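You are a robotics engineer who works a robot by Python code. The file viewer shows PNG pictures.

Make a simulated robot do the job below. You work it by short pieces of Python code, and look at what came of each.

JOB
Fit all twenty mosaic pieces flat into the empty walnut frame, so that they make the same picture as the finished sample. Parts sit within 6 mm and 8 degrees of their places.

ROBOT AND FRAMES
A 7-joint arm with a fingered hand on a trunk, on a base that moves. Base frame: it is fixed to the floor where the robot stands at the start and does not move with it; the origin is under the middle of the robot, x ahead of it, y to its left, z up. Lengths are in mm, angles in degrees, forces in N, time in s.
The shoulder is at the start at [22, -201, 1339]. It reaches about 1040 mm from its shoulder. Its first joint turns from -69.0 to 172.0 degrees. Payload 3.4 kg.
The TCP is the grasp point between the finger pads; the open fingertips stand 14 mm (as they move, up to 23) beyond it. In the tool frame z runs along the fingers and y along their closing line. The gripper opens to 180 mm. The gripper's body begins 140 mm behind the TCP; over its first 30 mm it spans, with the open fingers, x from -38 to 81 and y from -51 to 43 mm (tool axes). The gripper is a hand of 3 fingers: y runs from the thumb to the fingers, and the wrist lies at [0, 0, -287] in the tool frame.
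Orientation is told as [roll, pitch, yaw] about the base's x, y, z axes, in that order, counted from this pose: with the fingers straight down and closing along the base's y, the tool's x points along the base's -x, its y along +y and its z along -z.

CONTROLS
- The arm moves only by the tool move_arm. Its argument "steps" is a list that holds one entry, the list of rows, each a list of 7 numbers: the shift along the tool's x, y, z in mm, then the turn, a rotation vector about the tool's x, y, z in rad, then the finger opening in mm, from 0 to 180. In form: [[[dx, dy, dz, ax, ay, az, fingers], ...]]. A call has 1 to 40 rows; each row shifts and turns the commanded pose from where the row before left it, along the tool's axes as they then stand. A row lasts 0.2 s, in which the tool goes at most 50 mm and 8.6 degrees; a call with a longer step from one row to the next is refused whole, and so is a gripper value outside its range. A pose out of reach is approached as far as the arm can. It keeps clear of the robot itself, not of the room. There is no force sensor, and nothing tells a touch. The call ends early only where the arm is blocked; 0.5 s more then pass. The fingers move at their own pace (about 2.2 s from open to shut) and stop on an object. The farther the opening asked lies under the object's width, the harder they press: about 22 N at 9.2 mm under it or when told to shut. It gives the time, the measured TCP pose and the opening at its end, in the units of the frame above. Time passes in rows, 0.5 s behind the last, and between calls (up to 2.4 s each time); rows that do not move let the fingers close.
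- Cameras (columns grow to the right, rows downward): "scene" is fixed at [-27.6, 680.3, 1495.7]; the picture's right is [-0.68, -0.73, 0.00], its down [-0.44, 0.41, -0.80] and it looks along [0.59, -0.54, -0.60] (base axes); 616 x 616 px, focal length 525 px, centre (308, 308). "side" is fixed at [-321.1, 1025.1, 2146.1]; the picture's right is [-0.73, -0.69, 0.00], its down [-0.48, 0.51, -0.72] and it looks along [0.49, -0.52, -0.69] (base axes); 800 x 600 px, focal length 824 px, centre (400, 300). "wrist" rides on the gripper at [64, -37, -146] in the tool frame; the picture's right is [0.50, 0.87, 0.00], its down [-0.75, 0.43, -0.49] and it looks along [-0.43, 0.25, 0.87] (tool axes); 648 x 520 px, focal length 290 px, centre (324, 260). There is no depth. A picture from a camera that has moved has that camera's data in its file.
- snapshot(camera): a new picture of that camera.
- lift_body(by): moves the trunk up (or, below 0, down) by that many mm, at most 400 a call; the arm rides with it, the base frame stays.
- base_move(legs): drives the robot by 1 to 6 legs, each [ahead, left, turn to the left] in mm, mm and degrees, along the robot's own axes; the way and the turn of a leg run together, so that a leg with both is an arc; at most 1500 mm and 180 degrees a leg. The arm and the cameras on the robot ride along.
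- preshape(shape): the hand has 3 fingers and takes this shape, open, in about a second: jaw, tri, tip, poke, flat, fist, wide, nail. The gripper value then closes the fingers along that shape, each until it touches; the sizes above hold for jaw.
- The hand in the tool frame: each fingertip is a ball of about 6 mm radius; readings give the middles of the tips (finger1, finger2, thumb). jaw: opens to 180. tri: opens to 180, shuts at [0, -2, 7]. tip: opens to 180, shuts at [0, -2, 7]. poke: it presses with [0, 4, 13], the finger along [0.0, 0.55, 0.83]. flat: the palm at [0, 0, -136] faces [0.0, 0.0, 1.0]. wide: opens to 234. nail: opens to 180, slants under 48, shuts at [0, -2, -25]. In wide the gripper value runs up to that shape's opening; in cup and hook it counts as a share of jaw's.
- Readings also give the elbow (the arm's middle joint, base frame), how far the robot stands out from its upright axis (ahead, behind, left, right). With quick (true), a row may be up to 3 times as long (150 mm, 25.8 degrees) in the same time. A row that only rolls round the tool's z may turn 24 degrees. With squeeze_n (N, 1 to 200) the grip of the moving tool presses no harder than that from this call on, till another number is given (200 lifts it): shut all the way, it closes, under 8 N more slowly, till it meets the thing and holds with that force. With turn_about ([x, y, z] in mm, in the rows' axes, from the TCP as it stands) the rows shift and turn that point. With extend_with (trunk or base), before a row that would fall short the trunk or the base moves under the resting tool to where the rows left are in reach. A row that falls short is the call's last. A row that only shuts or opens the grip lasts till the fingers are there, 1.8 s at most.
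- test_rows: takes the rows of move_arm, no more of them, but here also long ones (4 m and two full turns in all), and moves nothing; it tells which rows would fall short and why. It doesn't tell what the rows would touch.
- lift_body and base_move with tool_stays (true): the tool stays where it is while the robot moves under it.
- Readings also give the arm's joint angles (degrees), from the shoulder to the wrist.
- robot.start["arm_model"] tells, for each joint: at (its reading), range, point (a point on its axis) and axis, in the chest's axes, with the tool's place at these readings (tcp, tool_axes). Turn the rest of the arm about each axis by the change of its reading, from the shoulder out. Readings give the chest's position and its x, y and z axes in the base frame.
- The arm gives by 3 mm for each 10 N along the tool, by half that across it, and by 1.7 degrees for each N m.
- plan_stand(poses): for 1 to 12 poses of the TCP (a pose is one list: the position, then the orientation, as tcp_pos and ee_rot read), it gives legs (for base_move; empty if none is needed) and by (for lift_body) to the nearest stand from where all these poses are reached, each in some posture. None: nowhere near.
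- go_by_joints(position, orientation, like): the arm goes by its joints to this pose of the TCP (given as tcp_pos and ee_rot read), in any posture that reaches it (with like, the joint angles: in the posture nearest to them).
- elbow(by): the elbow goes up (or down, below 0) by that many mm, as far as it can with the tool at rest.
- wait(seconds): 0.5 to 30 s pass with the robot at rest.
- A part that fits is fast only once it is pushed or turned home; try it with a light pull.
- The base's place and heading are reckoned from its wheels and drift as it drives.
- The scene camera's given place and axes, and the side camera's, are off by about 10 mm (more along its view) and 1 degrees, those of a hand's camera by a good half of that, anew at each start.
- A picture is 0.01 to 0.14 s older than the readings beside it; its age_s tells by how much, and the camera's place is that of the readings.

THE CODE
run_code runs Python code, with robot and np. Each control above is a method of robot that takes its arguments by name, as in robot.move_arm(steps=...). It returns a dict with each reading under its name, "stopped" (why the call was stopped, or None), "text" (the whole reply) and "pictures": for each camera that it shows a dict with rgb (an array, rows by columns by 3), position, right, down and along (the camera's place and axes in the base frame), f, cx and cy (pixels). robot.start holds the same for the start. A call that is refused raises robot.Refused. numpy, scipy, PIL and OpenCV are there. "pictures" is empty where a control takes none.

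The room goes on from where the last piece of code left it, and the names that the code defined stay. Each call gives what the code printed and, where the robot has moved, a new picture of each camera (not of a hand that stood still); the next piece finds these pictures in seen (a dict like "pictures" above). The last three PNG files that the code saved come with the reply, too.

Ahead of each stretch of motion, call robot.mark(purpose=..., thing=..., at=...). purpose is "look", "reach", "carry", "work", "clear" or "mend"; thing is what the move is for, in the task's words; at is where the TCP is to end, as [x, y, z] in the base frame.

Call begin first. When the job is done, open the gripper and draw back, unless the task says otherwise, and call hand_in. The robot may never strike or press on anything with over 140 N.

Request:
begin()

```text
The code runs in /workdir/runs/start0.
t: 0.0
tcp_pos: [423.7, -456.9, 1101.1]
ee_rot: [0.0, 0.0, 0.0]
finger_gap: 179.7
shape: jaw
fingertips: [[83.2, 48.6, 6.1], [-83.3, 48.1, 7.4], [0.0, -94.9, 6.7]]
joint angles: [-17.3, 107.8, 10.8, 100.6, -74.8, 79.7, 103.7]
elbow: [88.5, -565.3, 1449.0]
trunk travel left (down, up): [-445.0, 97.0]
robot x, y, heading: [1.1, 0.7, 0.1]
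stands out: [516.0, 257.0, 239.0, 648.0]
chest position: [3.5, -7.9, 1339.9]
chest axes: [[1.0, 0.0, -0.0071], [0.0, 1.0, 0.0061], [0.0071, -0.0061, 1.0]]
at 0 s; pictures: scene, wrist, side
```

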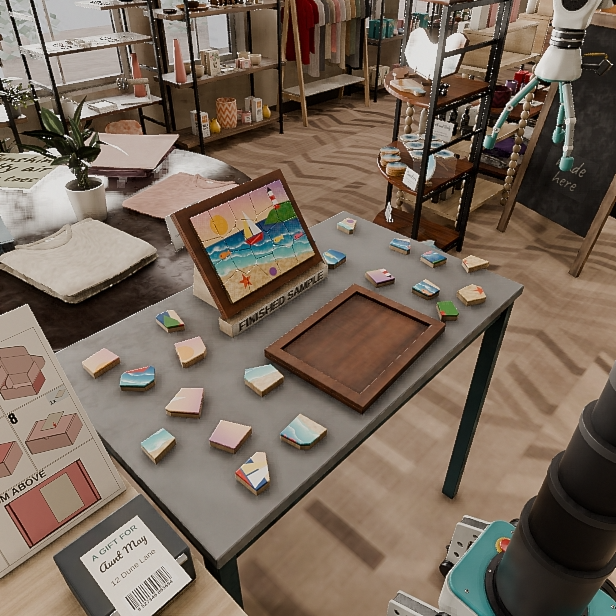

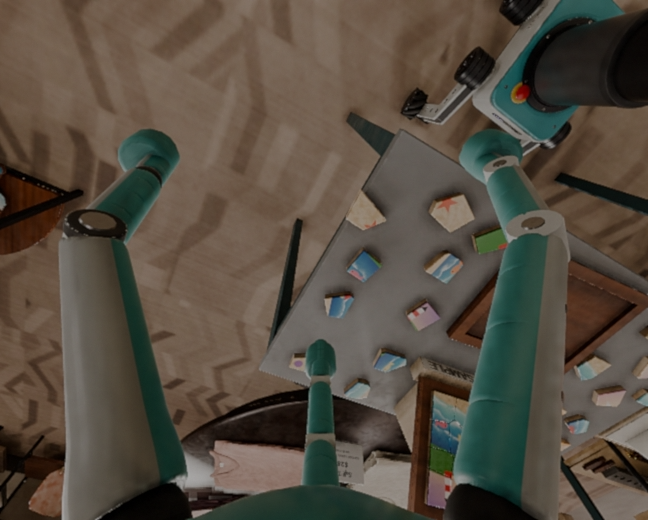

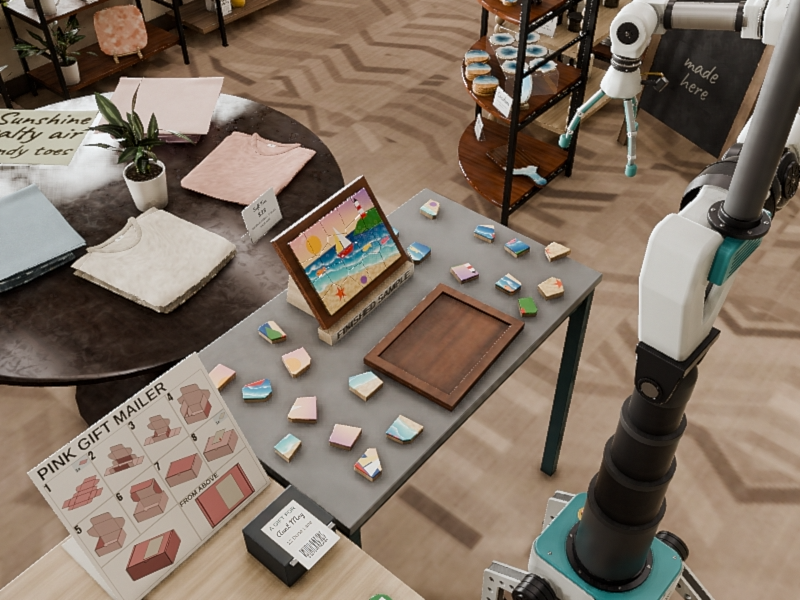

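```python
import numpy as np, cv2, os, json
from PIL import Image
print(os.getcwd())
st=robot.start
for k,v in st.items():
    if k!='pictures': print(k, v)
for c,p in st['pictures'].items():
    print(c,{k:(v if k!='rgb' else v.shape) for k,v in p.items()})
print([m for m in dir(robot) if not m.startswith('_')])
def up(img,box,s,name):
    x0,y0,x1,y1=box
    a=cv2.resize(img[y0:y1,x0:x1],None,fx=s,fy=s,interpolation=cv2.INTER_CUBIC)
    Image.fromarray(a).save(name); return a
P=st['pictures']
up(P['scene']['rgb'],(50,150,540,560),3,'a.png')
up(P['side']['rgb'],(190,160,610,540),3,'b.png')
up(P['scene']['rgb'],(165,160,340,340),7,'c.png')
```

```text
/workdir/runs/start0
stopped None
text t: 0.0
tcp_pos: [423.7, -456.9, 1101.1]
ee_rot: [0.0, 0.0, 0.0]
finger_gap: 179.7
shape: jaw
fingertips: [[83.2, 48.6, 6.1], [-83.3, 48.1, 7.4], [0.0, -94.9, 6.7]]
joint angles: [-17.3, 107.8, 10.8, 100.6, -74.8, 79.7, 103.7]
elbow: [88.5, -565.3, 1449.0]
trunk travel left (down, up): [-445.0, 97.0]
robot x, y, heading: [1.1, 0.7, 0.1]
stands out: [516.0, 257.0, 239.0, 648.0]
chest position: [3.5, -7.9, 1339.9]
chest axes: [[1.0, 0.0, -0.0071], [0.0, 1.0, 0.0061], [0.0071, -0.0061, 1.0]]
t 0.0
tcp_pos [423.7, -456.9, 1101.1]
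ee_rot [0.0, 0.0, 0.0]
finger_gap 179.7
shape jaw
fingertips [[83.2, 48.6, 6.1], [-83.3, 48.1, 7.4], [0.0, -94.9, 6.7]]
joint angles [-17.3, 107.8, 10.8, 100.6, -74.8, 79.7, 103.7]
elbow [88.5, -565.3, 1449.0]
trunk travel left (down, up) [-445.0, 97.0]
robot x, y, heading [1.1, 0.7, 0.1]
stands out [516.0, 257.0, 239.0, 648.0]
chest position [3.5, -7.9, 1339.9]
chest axes [[1.0, 0.0, -0.0071], [0.0, 1.0, 0.0061], [0.0071, -0.0061, 1.0]]
arm_model {'at': [-17.31, 107.8, 10.78, 100.6, -74.81, 79.71, 103.67], 'range': [[-66.0, 170.0], [-23.0, 147.0], [-147.0, 147.0], [2.0, 144.0], [-164.0, 164.0], [-115.0, 115.0], [-172.0, 172.0]], 'point': [[17.6, -117.9, 1.3], [17.6, -192.8, 1.8], [28.1, -302.5, 36.2], [84.3, -556.7, 112.5], [201.8, -560.2, 101.4], [417.4, -440.1, 58.6], [417.8, -440.7, 3.6]], 'axis': [[0.0, -1.0, 0.0061], [-0.9552, 0.0018, 0.2959], [0.0904, -0.9503, 0.2979], [0.0982, 0.3061, 0.9469], [0.9575, 0.2303, -0.1737], [-0.236, 0.9717, -0.0129], [0.008, -0.0114, -0.9999]], 'slides': [False, False, False, False, False, False, False], 'tcp': [419.7, -443.3, -228.5], 'tool_axes': [[-1.0, 0.0002, -0.008], [0.0003, 0.9999, -0.0114], [0.008, -0.0114, -0.9999]]}
scene {'position': array([ -27.6,  680.3, 1495.7]), 'right': array([-0.6805, -0.7328,  0.    ]), 'down': array([-0.4393,  0.408 , -0.8003]), 'along': array([ 0.5864, -0.5446, -0.5996]), 'f': 525.2, 'cx': 308.0, 'cy': 308.0, 'age_s': 0.055, 'rgb': (616, 616, 3)}
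wrist {'position': array([ 360.3, -492.7, 1247.4]), 'right': array([-4.984e-01,  8.670e-01,  3.000e-04]), 'down': array([0.7546, 0.4335, 0.4926]), 'along': array([ 0.4268,  0.2457, -0.8703]), 'f': 289.6, 'cx': 324.0, 'cy': 260.0, 'age_s': 0.046, 'rgb': (520, 648, 3)}
side {'position': array([-321.1, 1025.1, 2146.1]), 'right': array([-0.7281, -0.6855,  0.    ]), 'down': array([-0.4757,  0.5053, -0.72  ]), 'along': array([ 0.4936, -0.5243, -0.6939]), 'f': 824.2, 'cx': 400.0, 'cy': 300.0, 'age_s': 0.107, 'rgb': (600, 800, 3)}
['Refused', 'start']
at 0 s; pictures: a.png, b.png, c.png
```

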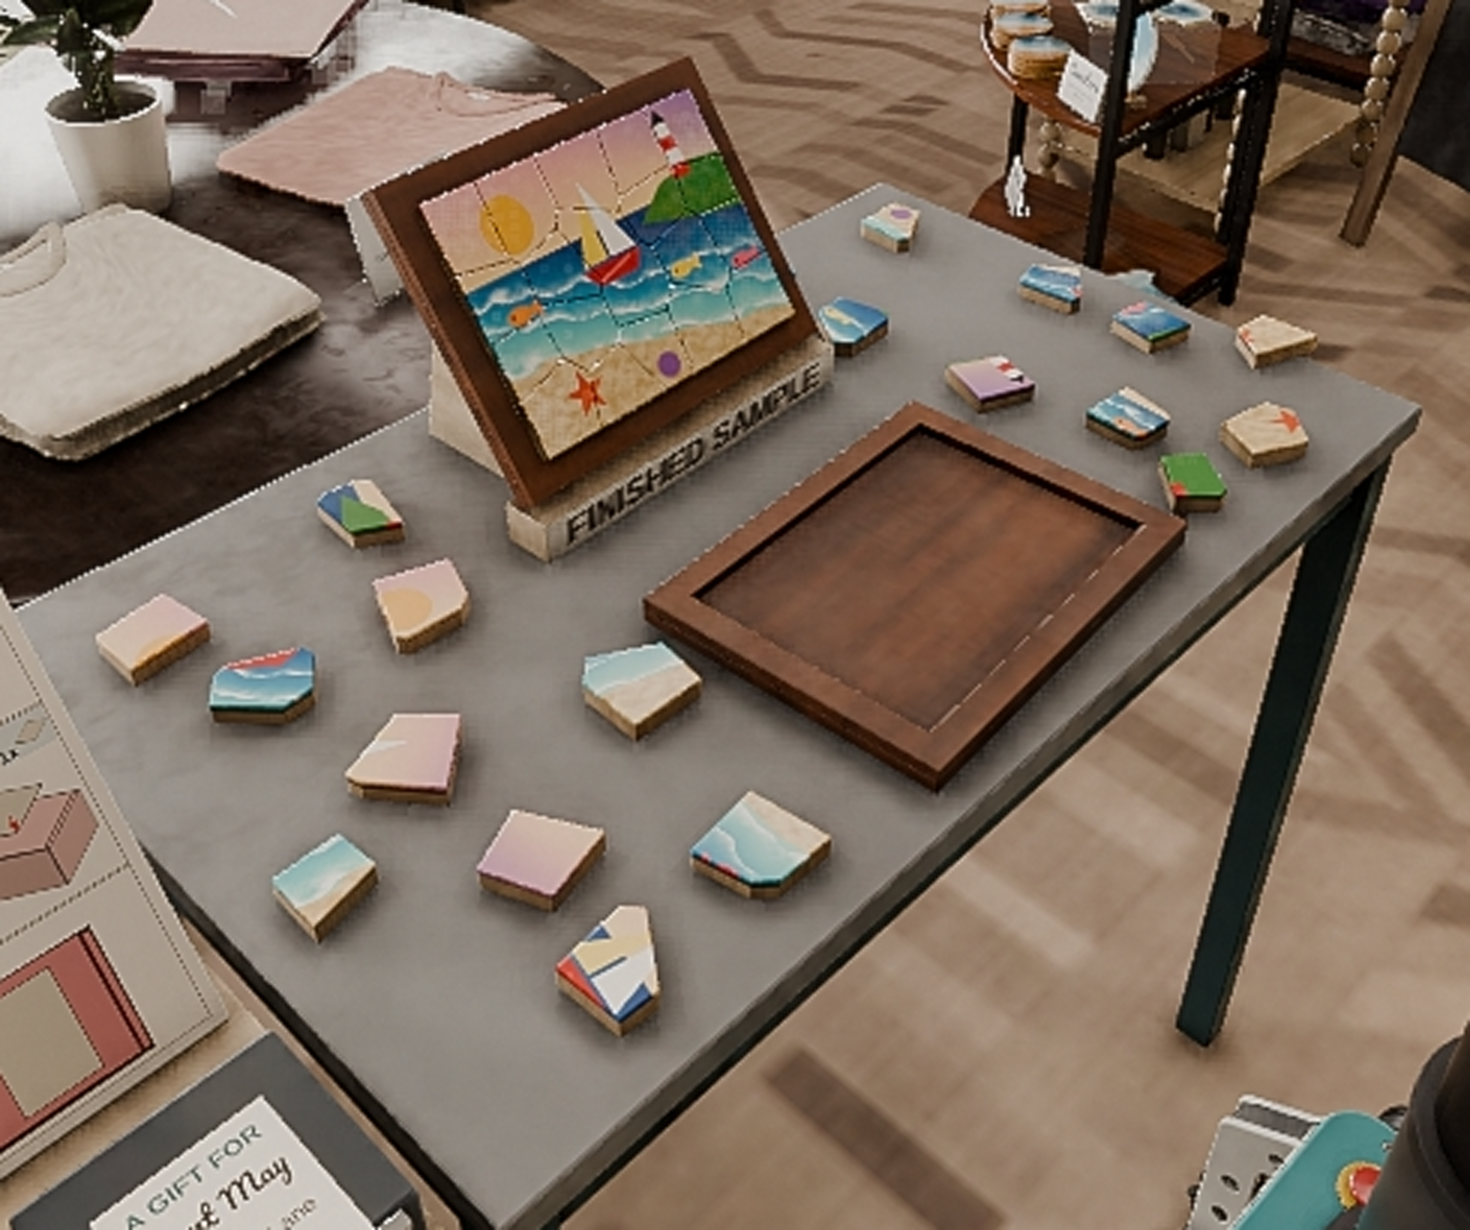

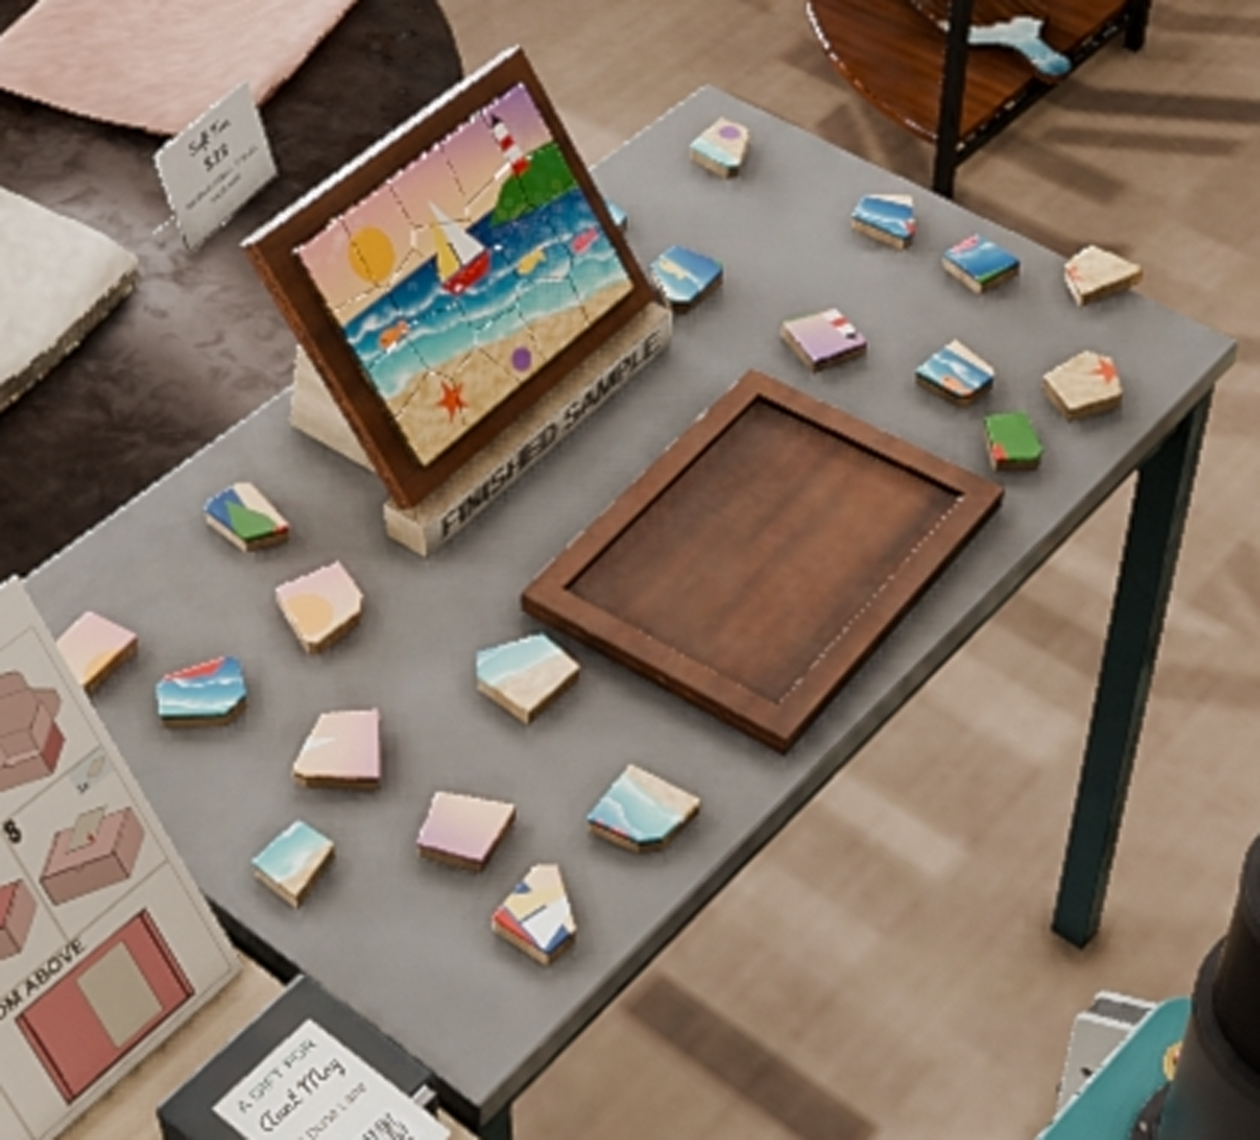

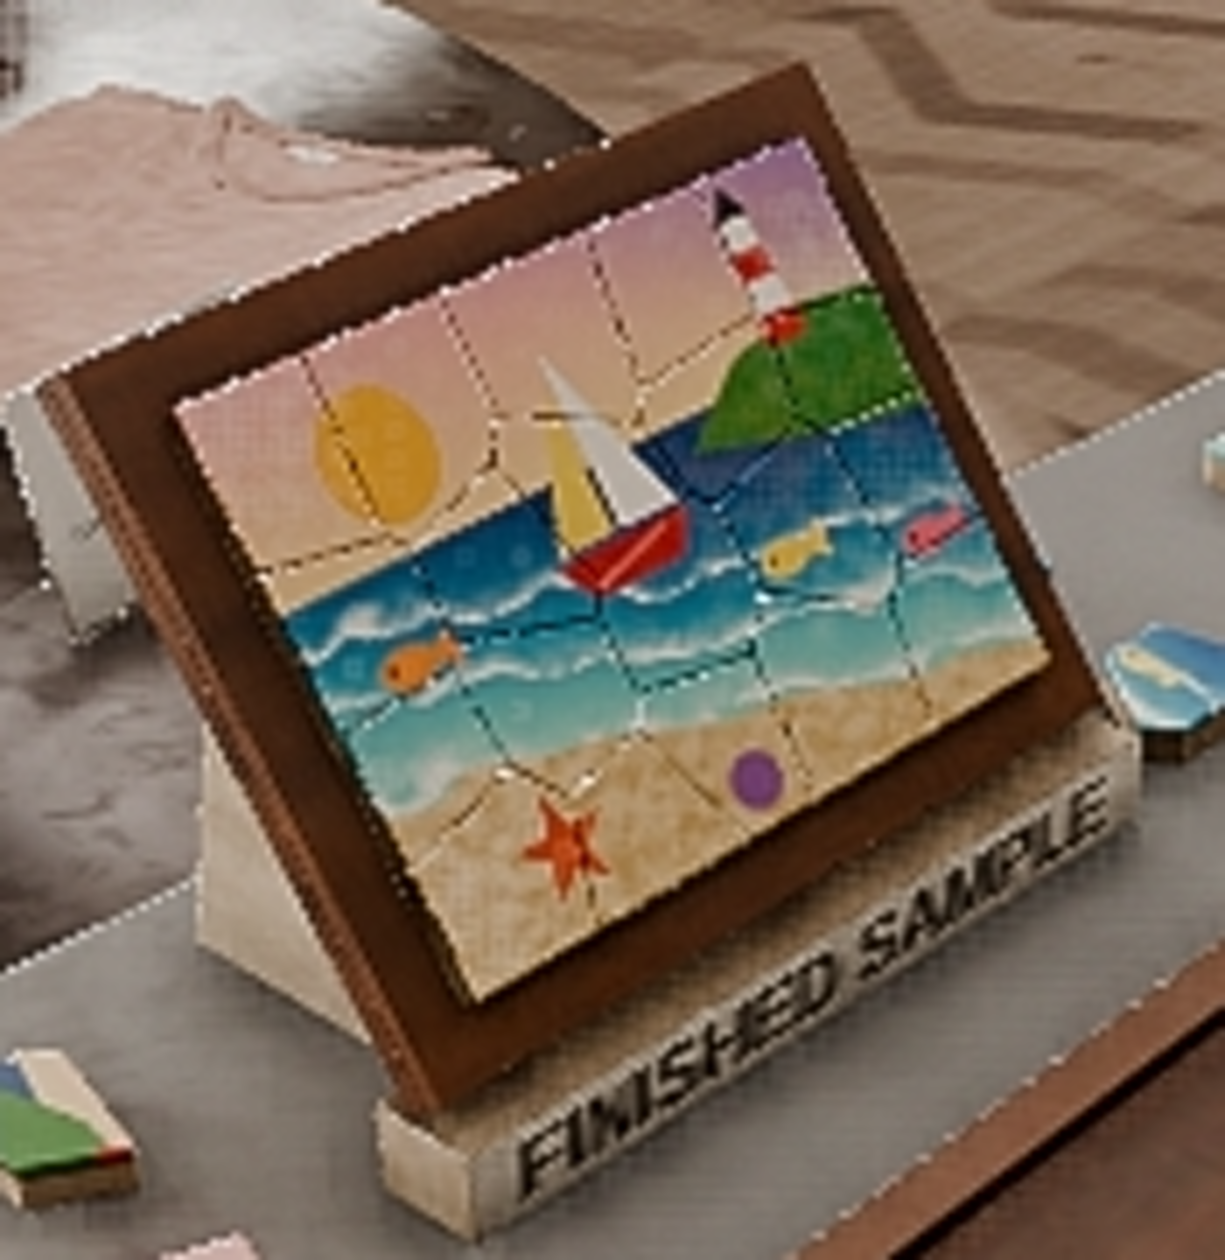

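```python
import pickle
pickle.dump(P,open('start_pics.pkl','wb'))
def gam(img,g=0.7): return (255*(img/255.)**g).astype(np.uint8)
def upg(img,box,s,name,step=10,g=1.0,interp=cv2.INTER_CUBIC):
    x0,y0,x1,y1=box
    a=cv2.resize(gam(img,g)[y0:y1,x0:x1],None,fx=s,fy=s,interpolation=interp).copy()
    for x in range((x0//step+1)*step,x1,step):
        X=int((x-x0+0.5)*s); cv2.line(a,(X,0),(X,8),(255,255,0),1)
        if x%(2*step)==0: cv2.putText(a,str(x),(X-12,20),cv2.FONT_HERSHEY_SIMPLEX,0.4,(255,255,0),1)
    for y in range((y0//step+1)*step,y1,step):
        Y=int((y-y0+0.5)*s); cv2.line(a,(0,Y),(8,Y),(255,255,0),1)
        if y%(2*step)==0: cv2.putText(a,str(y),(10,Y+4),cv2.FONT_HERSHEY_SIMPLEX,0.4,(255,255,0),1)
    Image.fromarray(a).save(name); return a
upg(P['wrist']['rgb'],(250,110,648,520),3,'a.png',g=0.65)
s1=robot.snapshot(camera='scene')
print(s1.keys())
d=s1['pictures']['scene']['rgb'].astype(float)-P['scene']['rgb']
print(d.std(), np.abs(d).max())
print(s1['text'])
```

```text
dict_keys(['stopped', 'text', 'taken', 'pictures'])
1.141095617222073 77.0
taken
at 0 s; pictures: a.png
```

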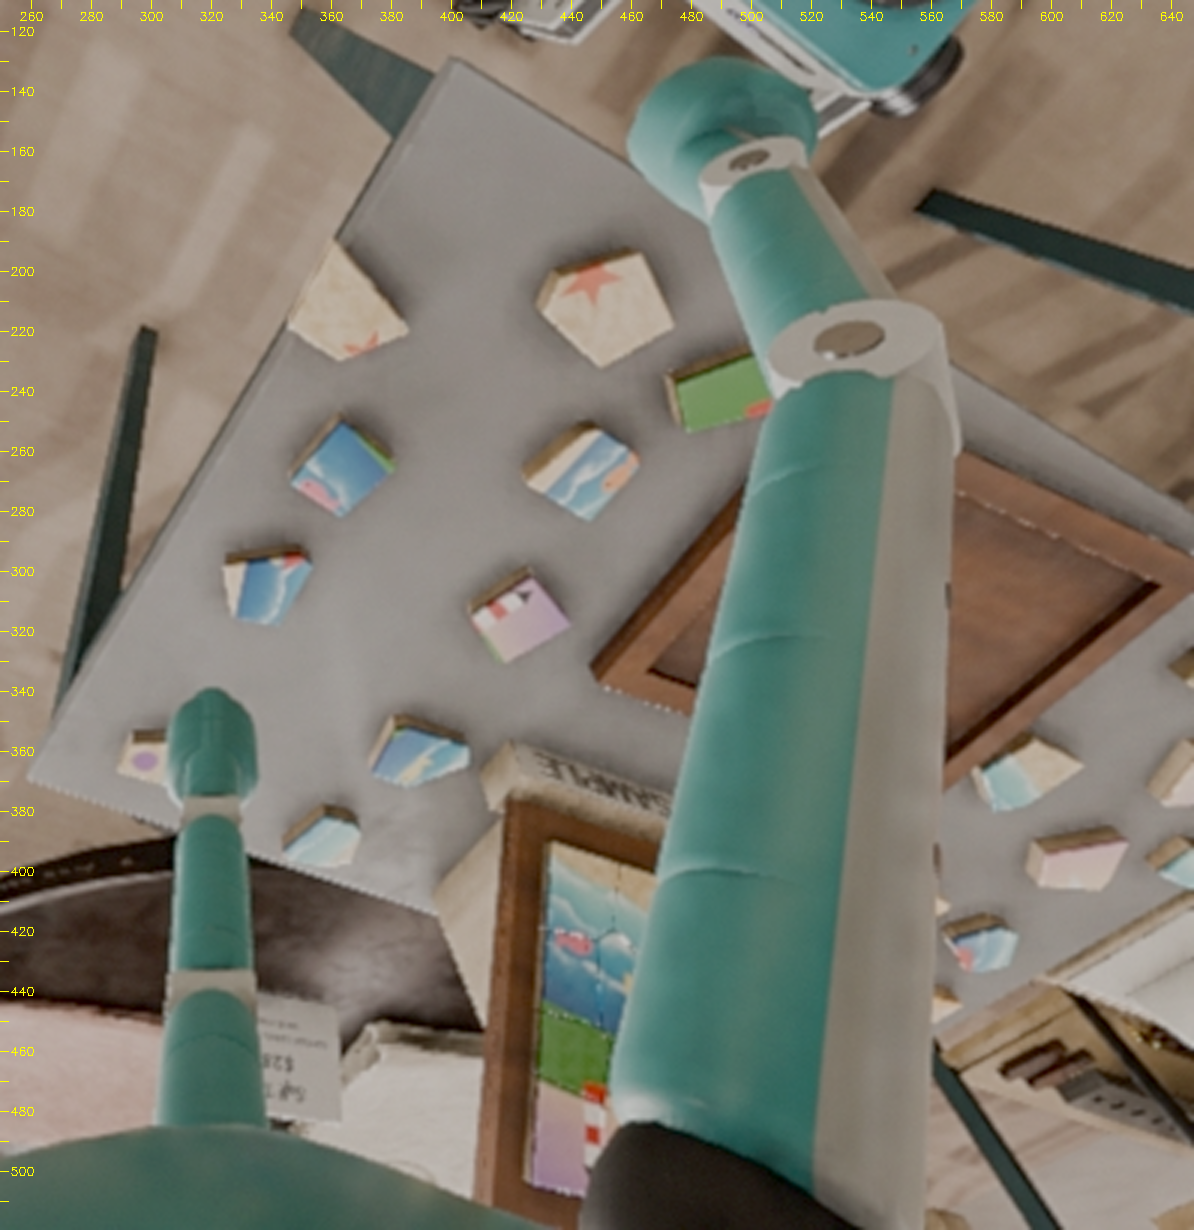

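```python
def ray(c,u,v):
    d=np.array(c['along'])+np.array(c['right'])*(u-c['cx'])/c['f']+np.array(c['down'])*(v-c['cy'])/c['f']
    return np.array(c['position'],float),d/np.linalg.norm(d)
def tri(obs):
    A=np.zeros((3,3));b=np.zeros(3)
    for c,u,v in obs:
        o,d=ray(c,u,v);M=np.eye(3)-np.outer(d,d);A+=M;b+=M@o
    p=np.linalg.solve(A,b)
    return p,[round(float(np.linalg.norm(np.cross(p-ray(c,u,v)[0],ray(c,u,v)[1]))),1) for c,u,v in obs]
def onz(c,u,v,z):
    o,d=ray(c,u,v);return o+d*(z-o[2])/d[2]
def proj(c,p):
    q=np.asarray(p,float)-np.array(c['position'])
    z=q@np.array(c['along'])
    return np.stack([c['cx']+c['f']*(q@np.array(c['right']))/z,c['cy']+c['f']*(q@np.array(c['down']))/z],-1)
np.set_printoptions(precision=1,suppress=True,linewidth=160)
S,D,W=P['scene'],P['side'],P['wrist']
for n,a,b,c in [('tab NR',(523.5,286),(602,274.5),(400.5,129)),('tab FR',(343.5,210.5),(426.5,188),(259,368.5)),('frame FR',(354.3,283.7),(441,283),(448.5,336)),('frame inner NL',(362,393.5),(450,394.5),(635.5,304)),('lighthouse piece',(377,280.5),(462.5,277),(439,317))]:
    print(n,tri([(S,*a),(D,*b),(W,*c)]),tri([(S,*a),(W,*c)]),tri([(D,*b),(W,*c)]))
def ortho(c,z,xr,yr,s=1.0):
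    # picture: up = +x, left = +y
    ys=np.arange(yr[1],yr[0],-1/s); xs=np.arange(xr[1],xr[0],-1/s)
    Y,X=np.meshgrid(ys,xs)
    uv=proj(c,np.stack([X,Y,np.full_like(X,z)],-1)).astype(np.float32)
    return cv2.remap(c['rgb'],uv[...,0]-0.5,uv[...,1]-0.5,cv2.INTER_CUBIC)
```

```text
tab NR (array([ 349.1, -379. ,  806.7]), [21.8, 14.5, 7.5]) (array([ 355.3, -375.1,  805.4]), [14.5, 14.5]) (array([ 338.6, -382.5,  809.7]), [3.5, 3.5])
tab FR (array([ 900.6, -351.5,  803.2]), [22.9, 18.7, 5.5]) (array([ 919.8, -348.4,  794.9]), [11.2, 11.2]) (array([ 881.6, -356.5,  809.2]), [2.3, 2.3])
frame FR (array([600.2, -71.7, 826.7]), [21.1, 15.9, 6.2]) (array([609.2, -64.3, 823.2]), [12.3, 12.3]) (array([589.3, -80.1, 828.1]), [3.0, 3.0])
frame inner NL (array([364.2, 167.6, 826.6]), [16.4, 15.1, 1.5]) (array([370.8, 173.1, 826.3]), [8.5, 8.5]) (array([357.2, 161.6, 826.2]), [6.5, 6.5])
lighthouse piece (array([ 574.2, -120.3,  827.1]), [21.6, 15.1, 8.0]) (array([ 582.3, -112.7,  822.4]), [13.4, 13.4]) (array([ 562.7, -128.7,  829.8]), [1.3, 1.3])
at 0 s; pictures: none, as the robot has not moved
```

```python
a=ortho(S,822,(300,950),(-450,700),1.3); Image.fromarray(a).save('a.png')
a=ortho(D,822,(300,950),(-450,700),1.3); Image.fromarray(a).save('b.png')
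# rectified sample
src=np.float32([[174.5/7+165,405/7+160],[803/7+165,137/7+160],[1050/7+165,660/7+160],[478/7+165,1000/7+160]])
dst=np.float32([[50,50],[1150,50],[1150,930],[50,930]])
H=cv2.getPerspectiveTransform(src-0.5,dst)
Image.fromarray(cv2.warpPerspective(S['rgb'],H,(1200,980),flags=cv2.INTER_CUBIC)).save('c.png')
```

```text
at 0 s; pictures: a.png, b.png, c.png
```

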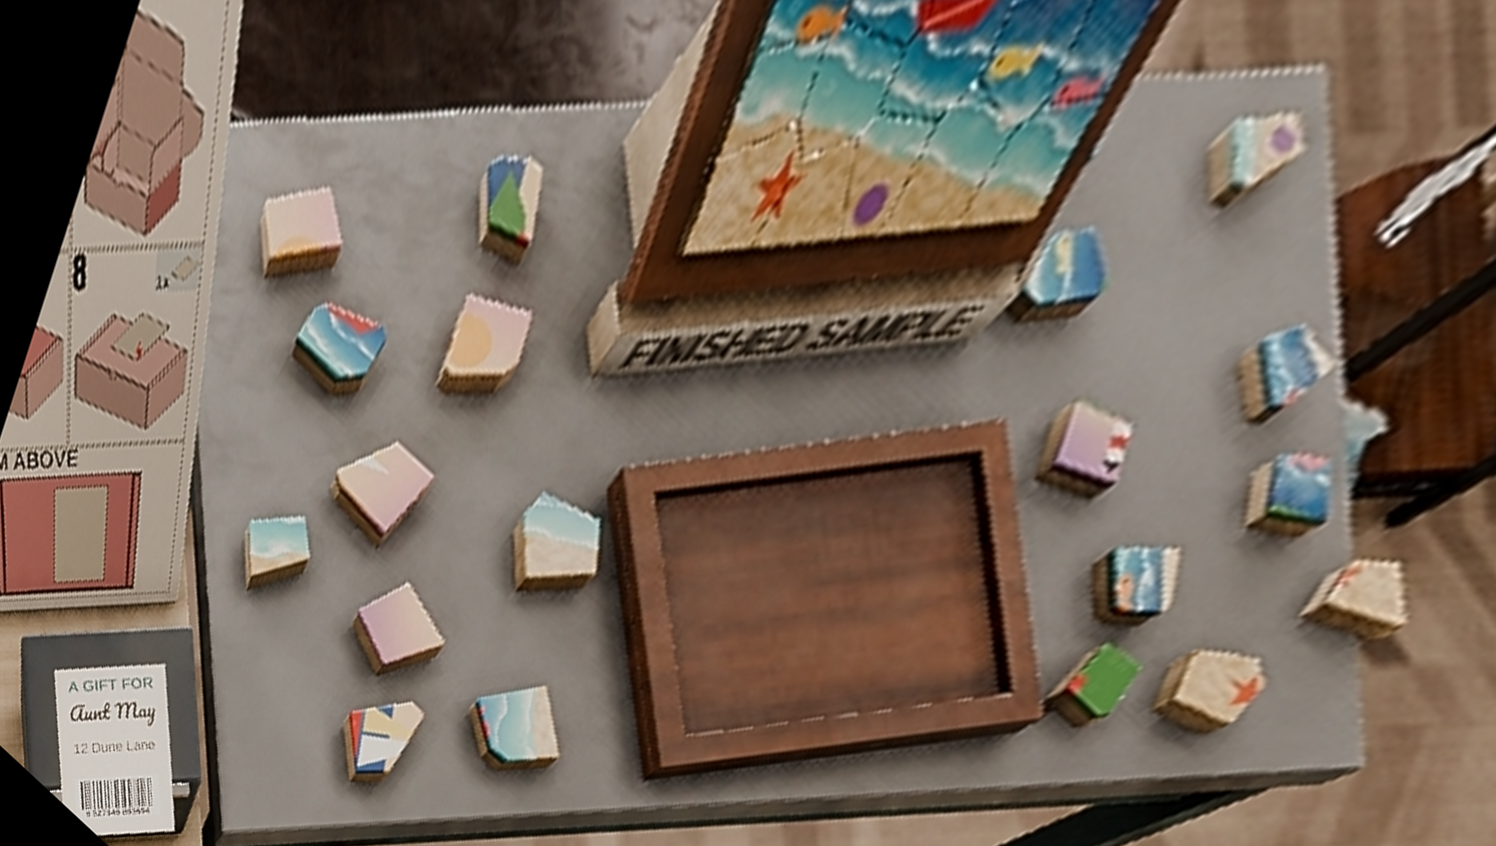

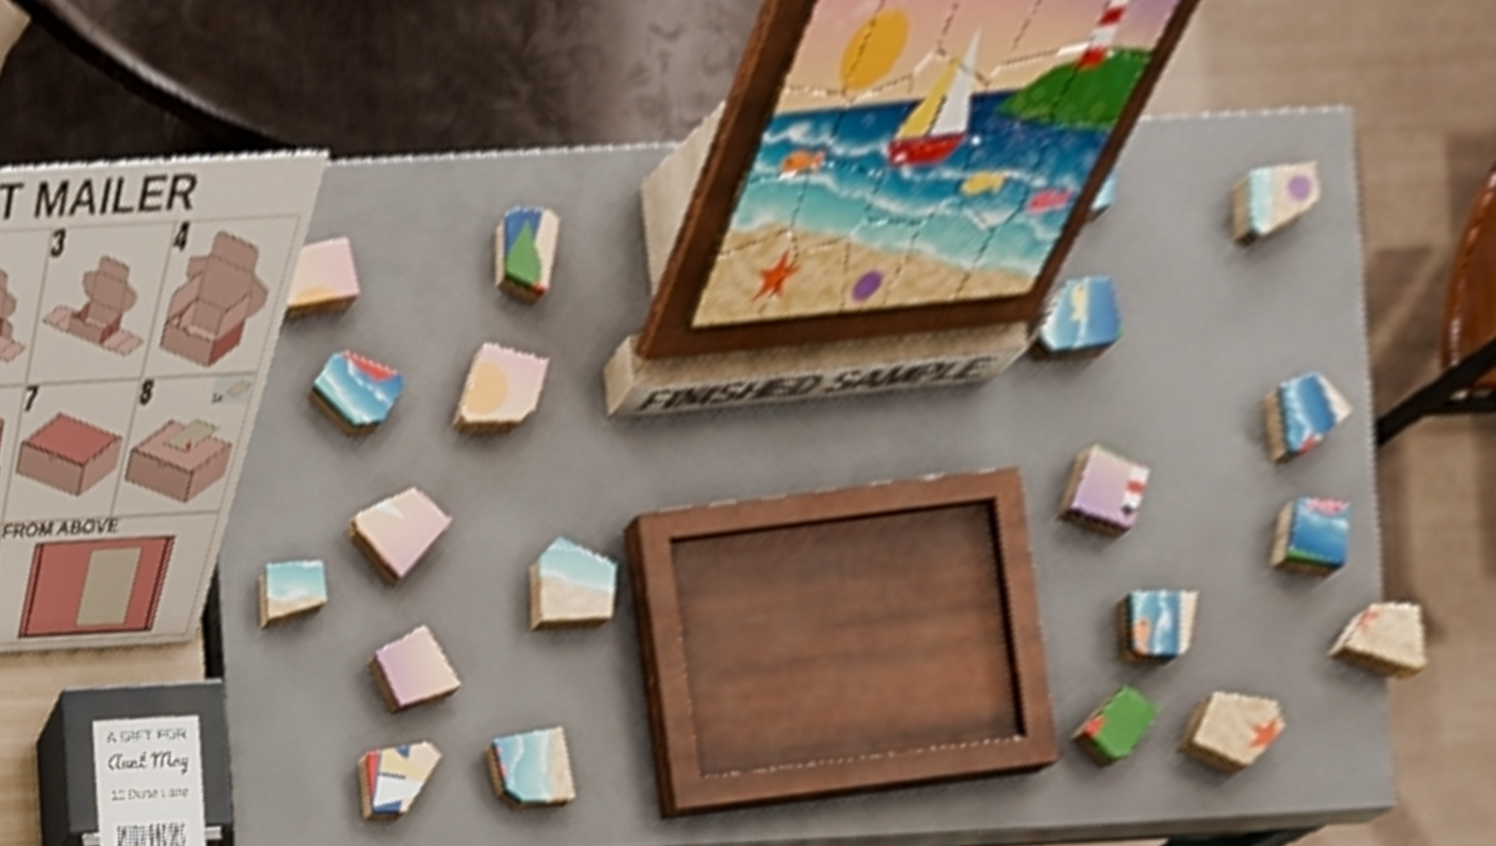

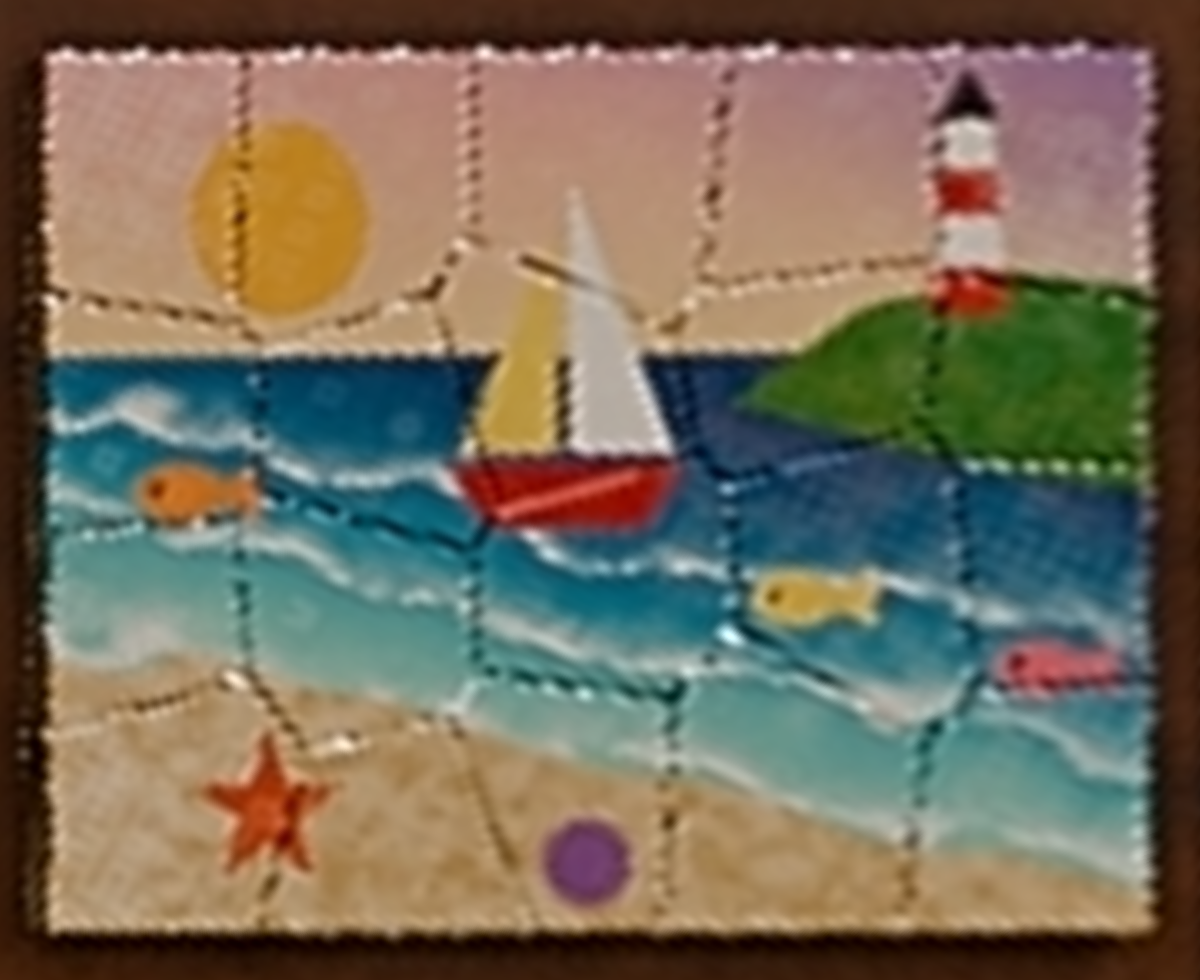

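```python
upg(S['rgb'],(470,0,616,190),6,'a.png',g=0.8)
upg(D['rgb'],(545,0,700,190),6,'b.png',g=0.8)
upg(W['rgb'],(0,0,648,520),2,'c.png',g=0.65,step=20)
```

```text
at 0 s; pictures: a.png, b.png, c.png
```

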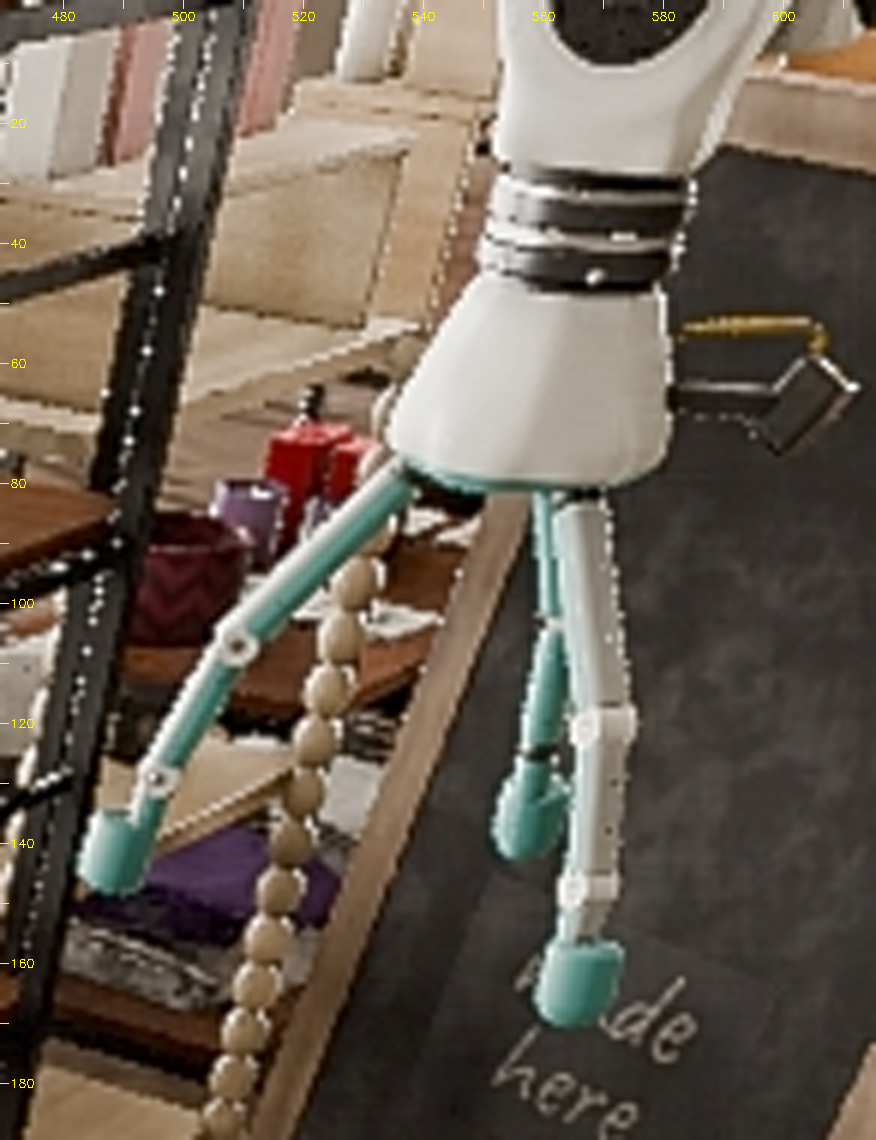

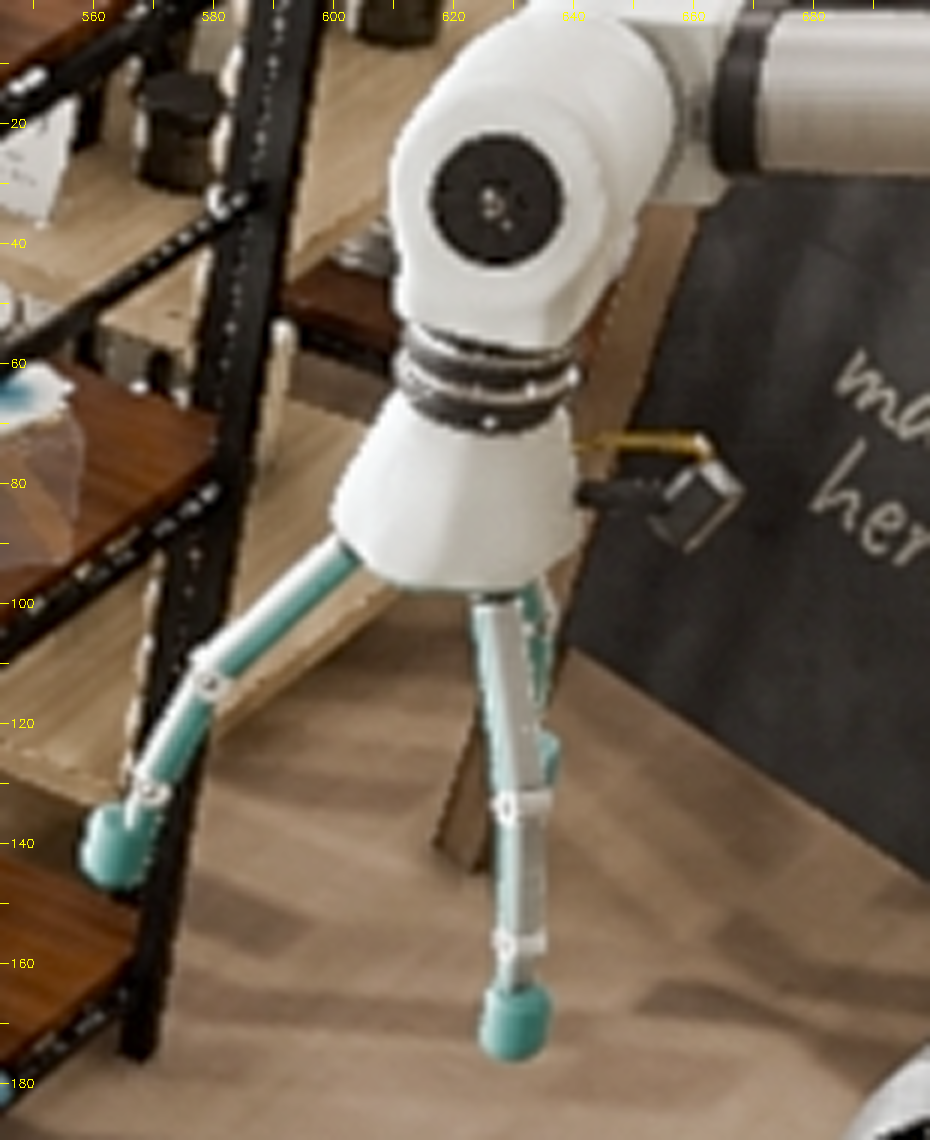

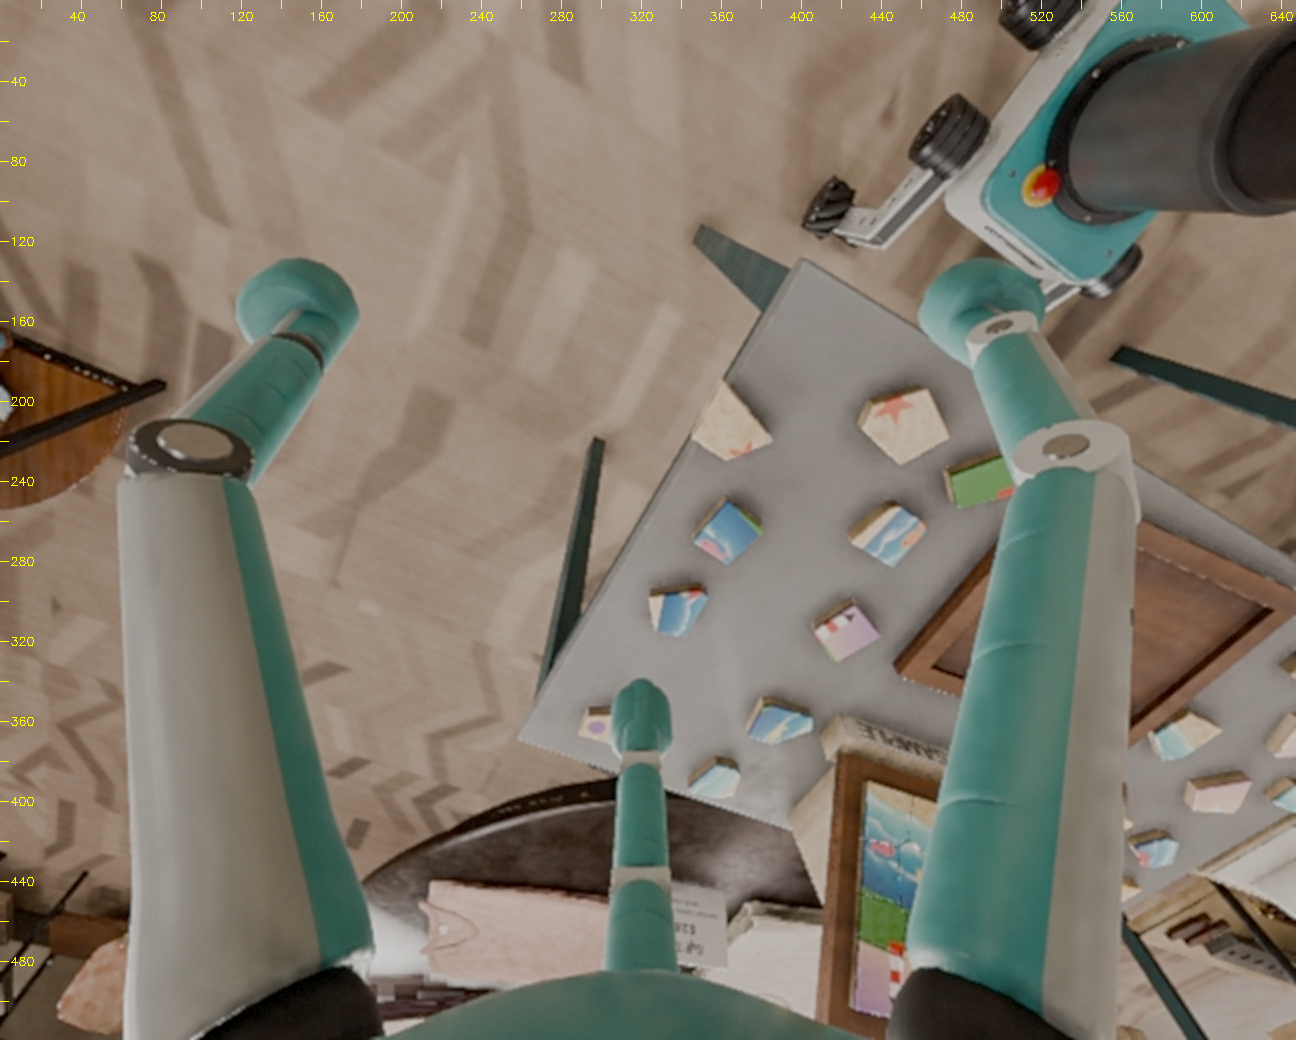

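```python
from scipy.optimize import least_squares
from scipy.spatial.transform import Rotation as Rot
def sc(p): return (50+p[0]/3,150+p[1]/3)
def sd(p): return (190+p[0]/3,160+p[1]/3)
def wr(p): return (250+p[0]/3,110+p[1]/3)
obs0={ # name: (plane, scene, side, wrist)
'32':('p',(892,220),(720,140),None),'11':('p',(1052,282),(884,212),(267,590)),'24':('p',(1151,321),(981,257),(343,468)),
'31':('p',(1276,335),(1102,270),(345,303)),'04':('p',(991,376),(824,332),(520,620)),'10':('p',(1128,411),(955,367),(584,474)),
'30':('p',(1265,427),(1084,378),(608,312)),'14':('p',(1193,474),(1012,434),None),'23':('p',(853,318),(686,270),(422,757)),
'21':('p',None,None,(323,842)),'13':('p',(360,506),(247,511),None),'01':('p',(421,598),(319,602),None),'00':('p',(152,631),None,None),
'22':('p',(263,678),(201,686),(983,947)),'02':('p',(409,750),(341,743),(1080,863)),'33':('p',(641,681),(526,672),(1027,775)),
'20':('p',(324,878),(293,856),None),'03':('p',(542,851),(465,823),None),'34':('p',(760,838),(643,802),None),'12':('p',(612,960),(536,909),None),
'oFL':('f',(644,600),(523,595),None),'oFR':('f',(913,402),(753,369),(596,678)),'oNR':('f',(1186,518),(1004,489),None),'oNL':('f',(937,767),(785,733),None),
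'iFL':('f',(692,596),(563,588),None),'iFR':('f',(921,422),(760,394),(648,673)),'iNR':('f',(1146,521),(965,493),None),'iNL':('f',(935,730),(780,703),(1160,584)),
'tNR':('t',(1421,408),(1236,343),(452,57)),'tFR':('t',(880,183),(709,85),(27,776)),'tNL':('t',(505,1222),(485,1103),None),
'sTL':(None,(362,192),(245,243),None),'sTR':(None,(690,57),(519,46),None),'sBL':(None,(530,505),(408,507),None),'sBR':(None,(822,333),(658,297),(510,797)),
'pTL':(None,(420,203),(294,248),None),'pTR':(None,(690,89),(524,83),(530,1183)),'pBL':(None,(549,459),(426,466),None),'pBR':(None,(794,313),(636,286),(552,842)),
'stL':('t',(548,562),(427,556),None),'stBL':('t',(430,433),(291,424),None),
'legNR':('g',(1213,1046),(1083,948),None),
}
def camadj(c,x):
    R=Rot.from_rotvec(x[3:]).as_matrix(); d=dict(c)
    d['position']=np.array(c['position'])+x[:3]
    for k in ('right','down','along'): d[k]=R@np.array(c[k])
    return d
names=list(obs0)
def unpack(x):
    cams=[camadj(c,x[6*i:6*i+6]) for i,c in enumerate((S,D,W))]
    return cams,dict(zip('pftg',x[18:22])),x[22:].reshape(-1,3)
def res(x):
    cams,zz,pts=unpack(x); r=[]
    for n,p in zip(names,pts):
        o=obs0[n]
        for c,f,q in zip(cams,(sc,sd,wr),o[1:]):
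            if q: r+=list((proj(c,p)-f(q))/0.7)
        if o[0]: r.append((p[2]-zz[o[0]])/0.3)
    r.append(zz['g']/3)
    for i,(sp,sr) in enumerate(((10,1),(10,1),(4,.5))):
        r+=list(x[6*i:6*i+3]/sp)+list(np.degrees(x[6*i+3:6*i+6])/sr)
    return np.array(r)
p0=[]
for n in names:
    o=obs0[n]; ob=[(c,*f(q)) for c,f,q in zip((S,D,W),(sc,sd,wr),o[1:]) if q]
    p0.append(onz(*ob[0],{'p':825,'f':825,'t':810,'g':0,None:950}[o[0]]))
sol=least_squares(res,np.r_[np.zeros(18),825,825,810,0,np.ravel(p0)],x_scale='jac',loss='soft_l1')
cams0,zz0,pts0=unpack(sol.x); M0=dict(zip(names,pts0))
print(sol.cost,zz0); print(sol.x[:18].reshape(3,6)*[1,1,1,57.3,57.3,57.3])
for n in names: print(n,M0[n])
print(np.linalg.norm(M0['iFL']-M0['iFR']),np.linalg.norm(M0['iNL']-M0['iNR']),np.linalg.norm(M0['iFL']-M0['iNL']),np.linalg.norm(M0['iFR']-M0['iNR']))
print(np.linalg.norm(M0['pTL']-M0['pTR']),np.linalg.norm(M0['pBL']-M0['pBR']),np.linalg.norm(M0['pTL']-M0['pBL']),np.linalg.norm(M0['pTR']-M0['pBR']))
```

```text
25.58484840756852 {'p': np.float64(829.0696023947236), 'f': np.float64(834.4369062004973), 't': np.float64(810.5187111572952), 'g': np.float64(0.1775714823362459)}
[[-12.9  -0.8  -0.1  -0.3   0.5  -0.6]
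 [ 12.3   3.7   0.1   0.1  -0.   -0.3]
 [  0.   -0.4  -0.3   0.7   0.2   0.7]]
32 [ 801.6 -273.9  829.1]
11 [ 634.8 -293.4  829. ]
24 [ 539.9 -302.4  829. ]
31 [ 458.4 -357.2  829.1]
04 [ 575.5 -143.6  829.1]
10 [ 474.5 -182.1  829.1]
30 [ 393.9 -239.1  829.1]
14 [ 397.1 -152.1  829.1]
23 [ 705.6 -123.8  829.1]
21 [ 815.8 -130.9  829.1]
13 [762.9 297.7 829.1]
01 [655.7 320.6 829.1]
00 [741.9 458.6 829.1]
22 [657.7 429.  829.1]
02 [549.2 397.3 829.1]
33 [503.3 266.1 829. ]
20 [503.3 480.1 829.1]
03 [440.2 386.1 829.1]
34 [366.9 294.8 829.1]
12 [360.2 402.1 829.1]
oFL [551.8 221.3 834.4]
oFR [587.2 -69.8 834.3]
oNR [365.9 -97.9 834.4]
oNL [333.  190.5 834.4]
iFL [534.8 196.8 834.4]
iFR [563.9 -49.8 834.5]
iNR [383.3 -75.2 834.4]
iNL [353.2 171.4 834.4]
tNR [ 338.9 -376.3  810.5]
tFR [ 880.8 -345.9  810.5]
tNL [296.  514.7 810.5]
sTL [ 794.1  242.4 1034.9]
sTR [ 817.2  -52.9 1036.6]
sBL [662.4 227.  850.3]
sBR [685.6 -67.3 851.1]
pTL [ 775.5  213.7 1023.9]
pTR [ 792.3  -31.5 1026.2]
pBL [659.3 210.1 881.7]
pBR [687.1 -41.  877.9]
stL [646.4 227.4 810.5]
stBL [825.1 202.3 810.5]
legNR [ 337.  -340.6    0.2]
248.32472840304663 248.44175758782117 183.35265773180592 182.3416155134444
245.75574709334654 252.65825964748632 183.63317661516783 182.10627025366344
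at 0 s; pictures: none, as the robot has not moved
```

```python
pcs=[n for n in names if n[0].isdigit()]
poses=[[*M0[n][:2],835,0,0,0] for n in ('32','21','31','30','13','00','20','12','34','iFL','iNL','iNR')]
poses=[[float(v) for v in p] for p in poses]
r=robot.plan_stand(poses=poses); print(r['text'])
am=st['arm_model']
A_at=np.radians(am['at']);A_pt=np.array(am['point']);A_ax=np.array(am['axis']);A_ax/=np.linalg.norm(A_ax,axis=1)[:,None]
A_rng=np.array(am['range']);A_tcp=np.array(am['tcp']);A_R=np.array(am['tool_axes']).T
def fk(q):
    R=np.eye(3);t=np.zeros(3);pts=[];axs=[]
    for i in range(7):
        p=R@A_pt[i]+t;a=R@A_ax[i];pts.append(p);axs.append(a)
        Ri=Rot.from_rotvec(a*(q[i]-A_at[i])).as_matrix()
        R=Ri@R;t=Ri@(t-p)+p
    return R@A_tcp+t,R@A_R,np.array(pts),np.array(axs)
for q in ([0,0,0,0,0,0,0],[0,90,0,0,0,0,0],[90,0,0,0,0,0,0],[0,0,0,90,0,0,0],[0,90,0,90,0,0,0]):
    p,R,pts,axs=fk(np.radians(q));print(q,p,R[:,2],pts[[1,3,5]].ravel())
```

```text
legs: [[150.0, 150.0, 0.0], [0.0, 0.0, 30.0]]
by: 0.0
[0, 0, 0, 0, 0, 0, 0] [   19.5  -265.4 -1024.9] [ 0. -0. -1.] [  17.6 -192.8    1.8   50.4 -195.1 -383.    18.9 -263.6 -737.8]
[0, 90, 0, 0, 0, 0, 0] [   17.6 -1219.5    74.4] [-0. -1.  0.] [  17.6 -192.8    1.8   49.8 -577.6    4.2   17.5 -932.4   72.6]
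[90, 0, 0, 0, 0, 0, 0] [1044.7 -259.2    4. ] [1. 0. 0.] [  17.6 -192.8    1.7  402.3 -192.6   34.6  757.5 -259.1    3.5]
[0, 0, 0, 90, 0, 0, 0] [ 692.8 -261.6 -413.5] [1. 0. 0.] [  17.6 -192.8    1.8   50.4 -195.1 -383.   405.6 -261.6 -414.1]
[0, 90, 0, 90, 0, 0, 0] [ 691.9 -609.3   71.8] [ 1. -0.  0.] [  17.6 -192.8    1.8   49.8 -577.6    4.2  404.8 -609.3   71.3]
at 0 s; pictures: scene, wrist, side
```

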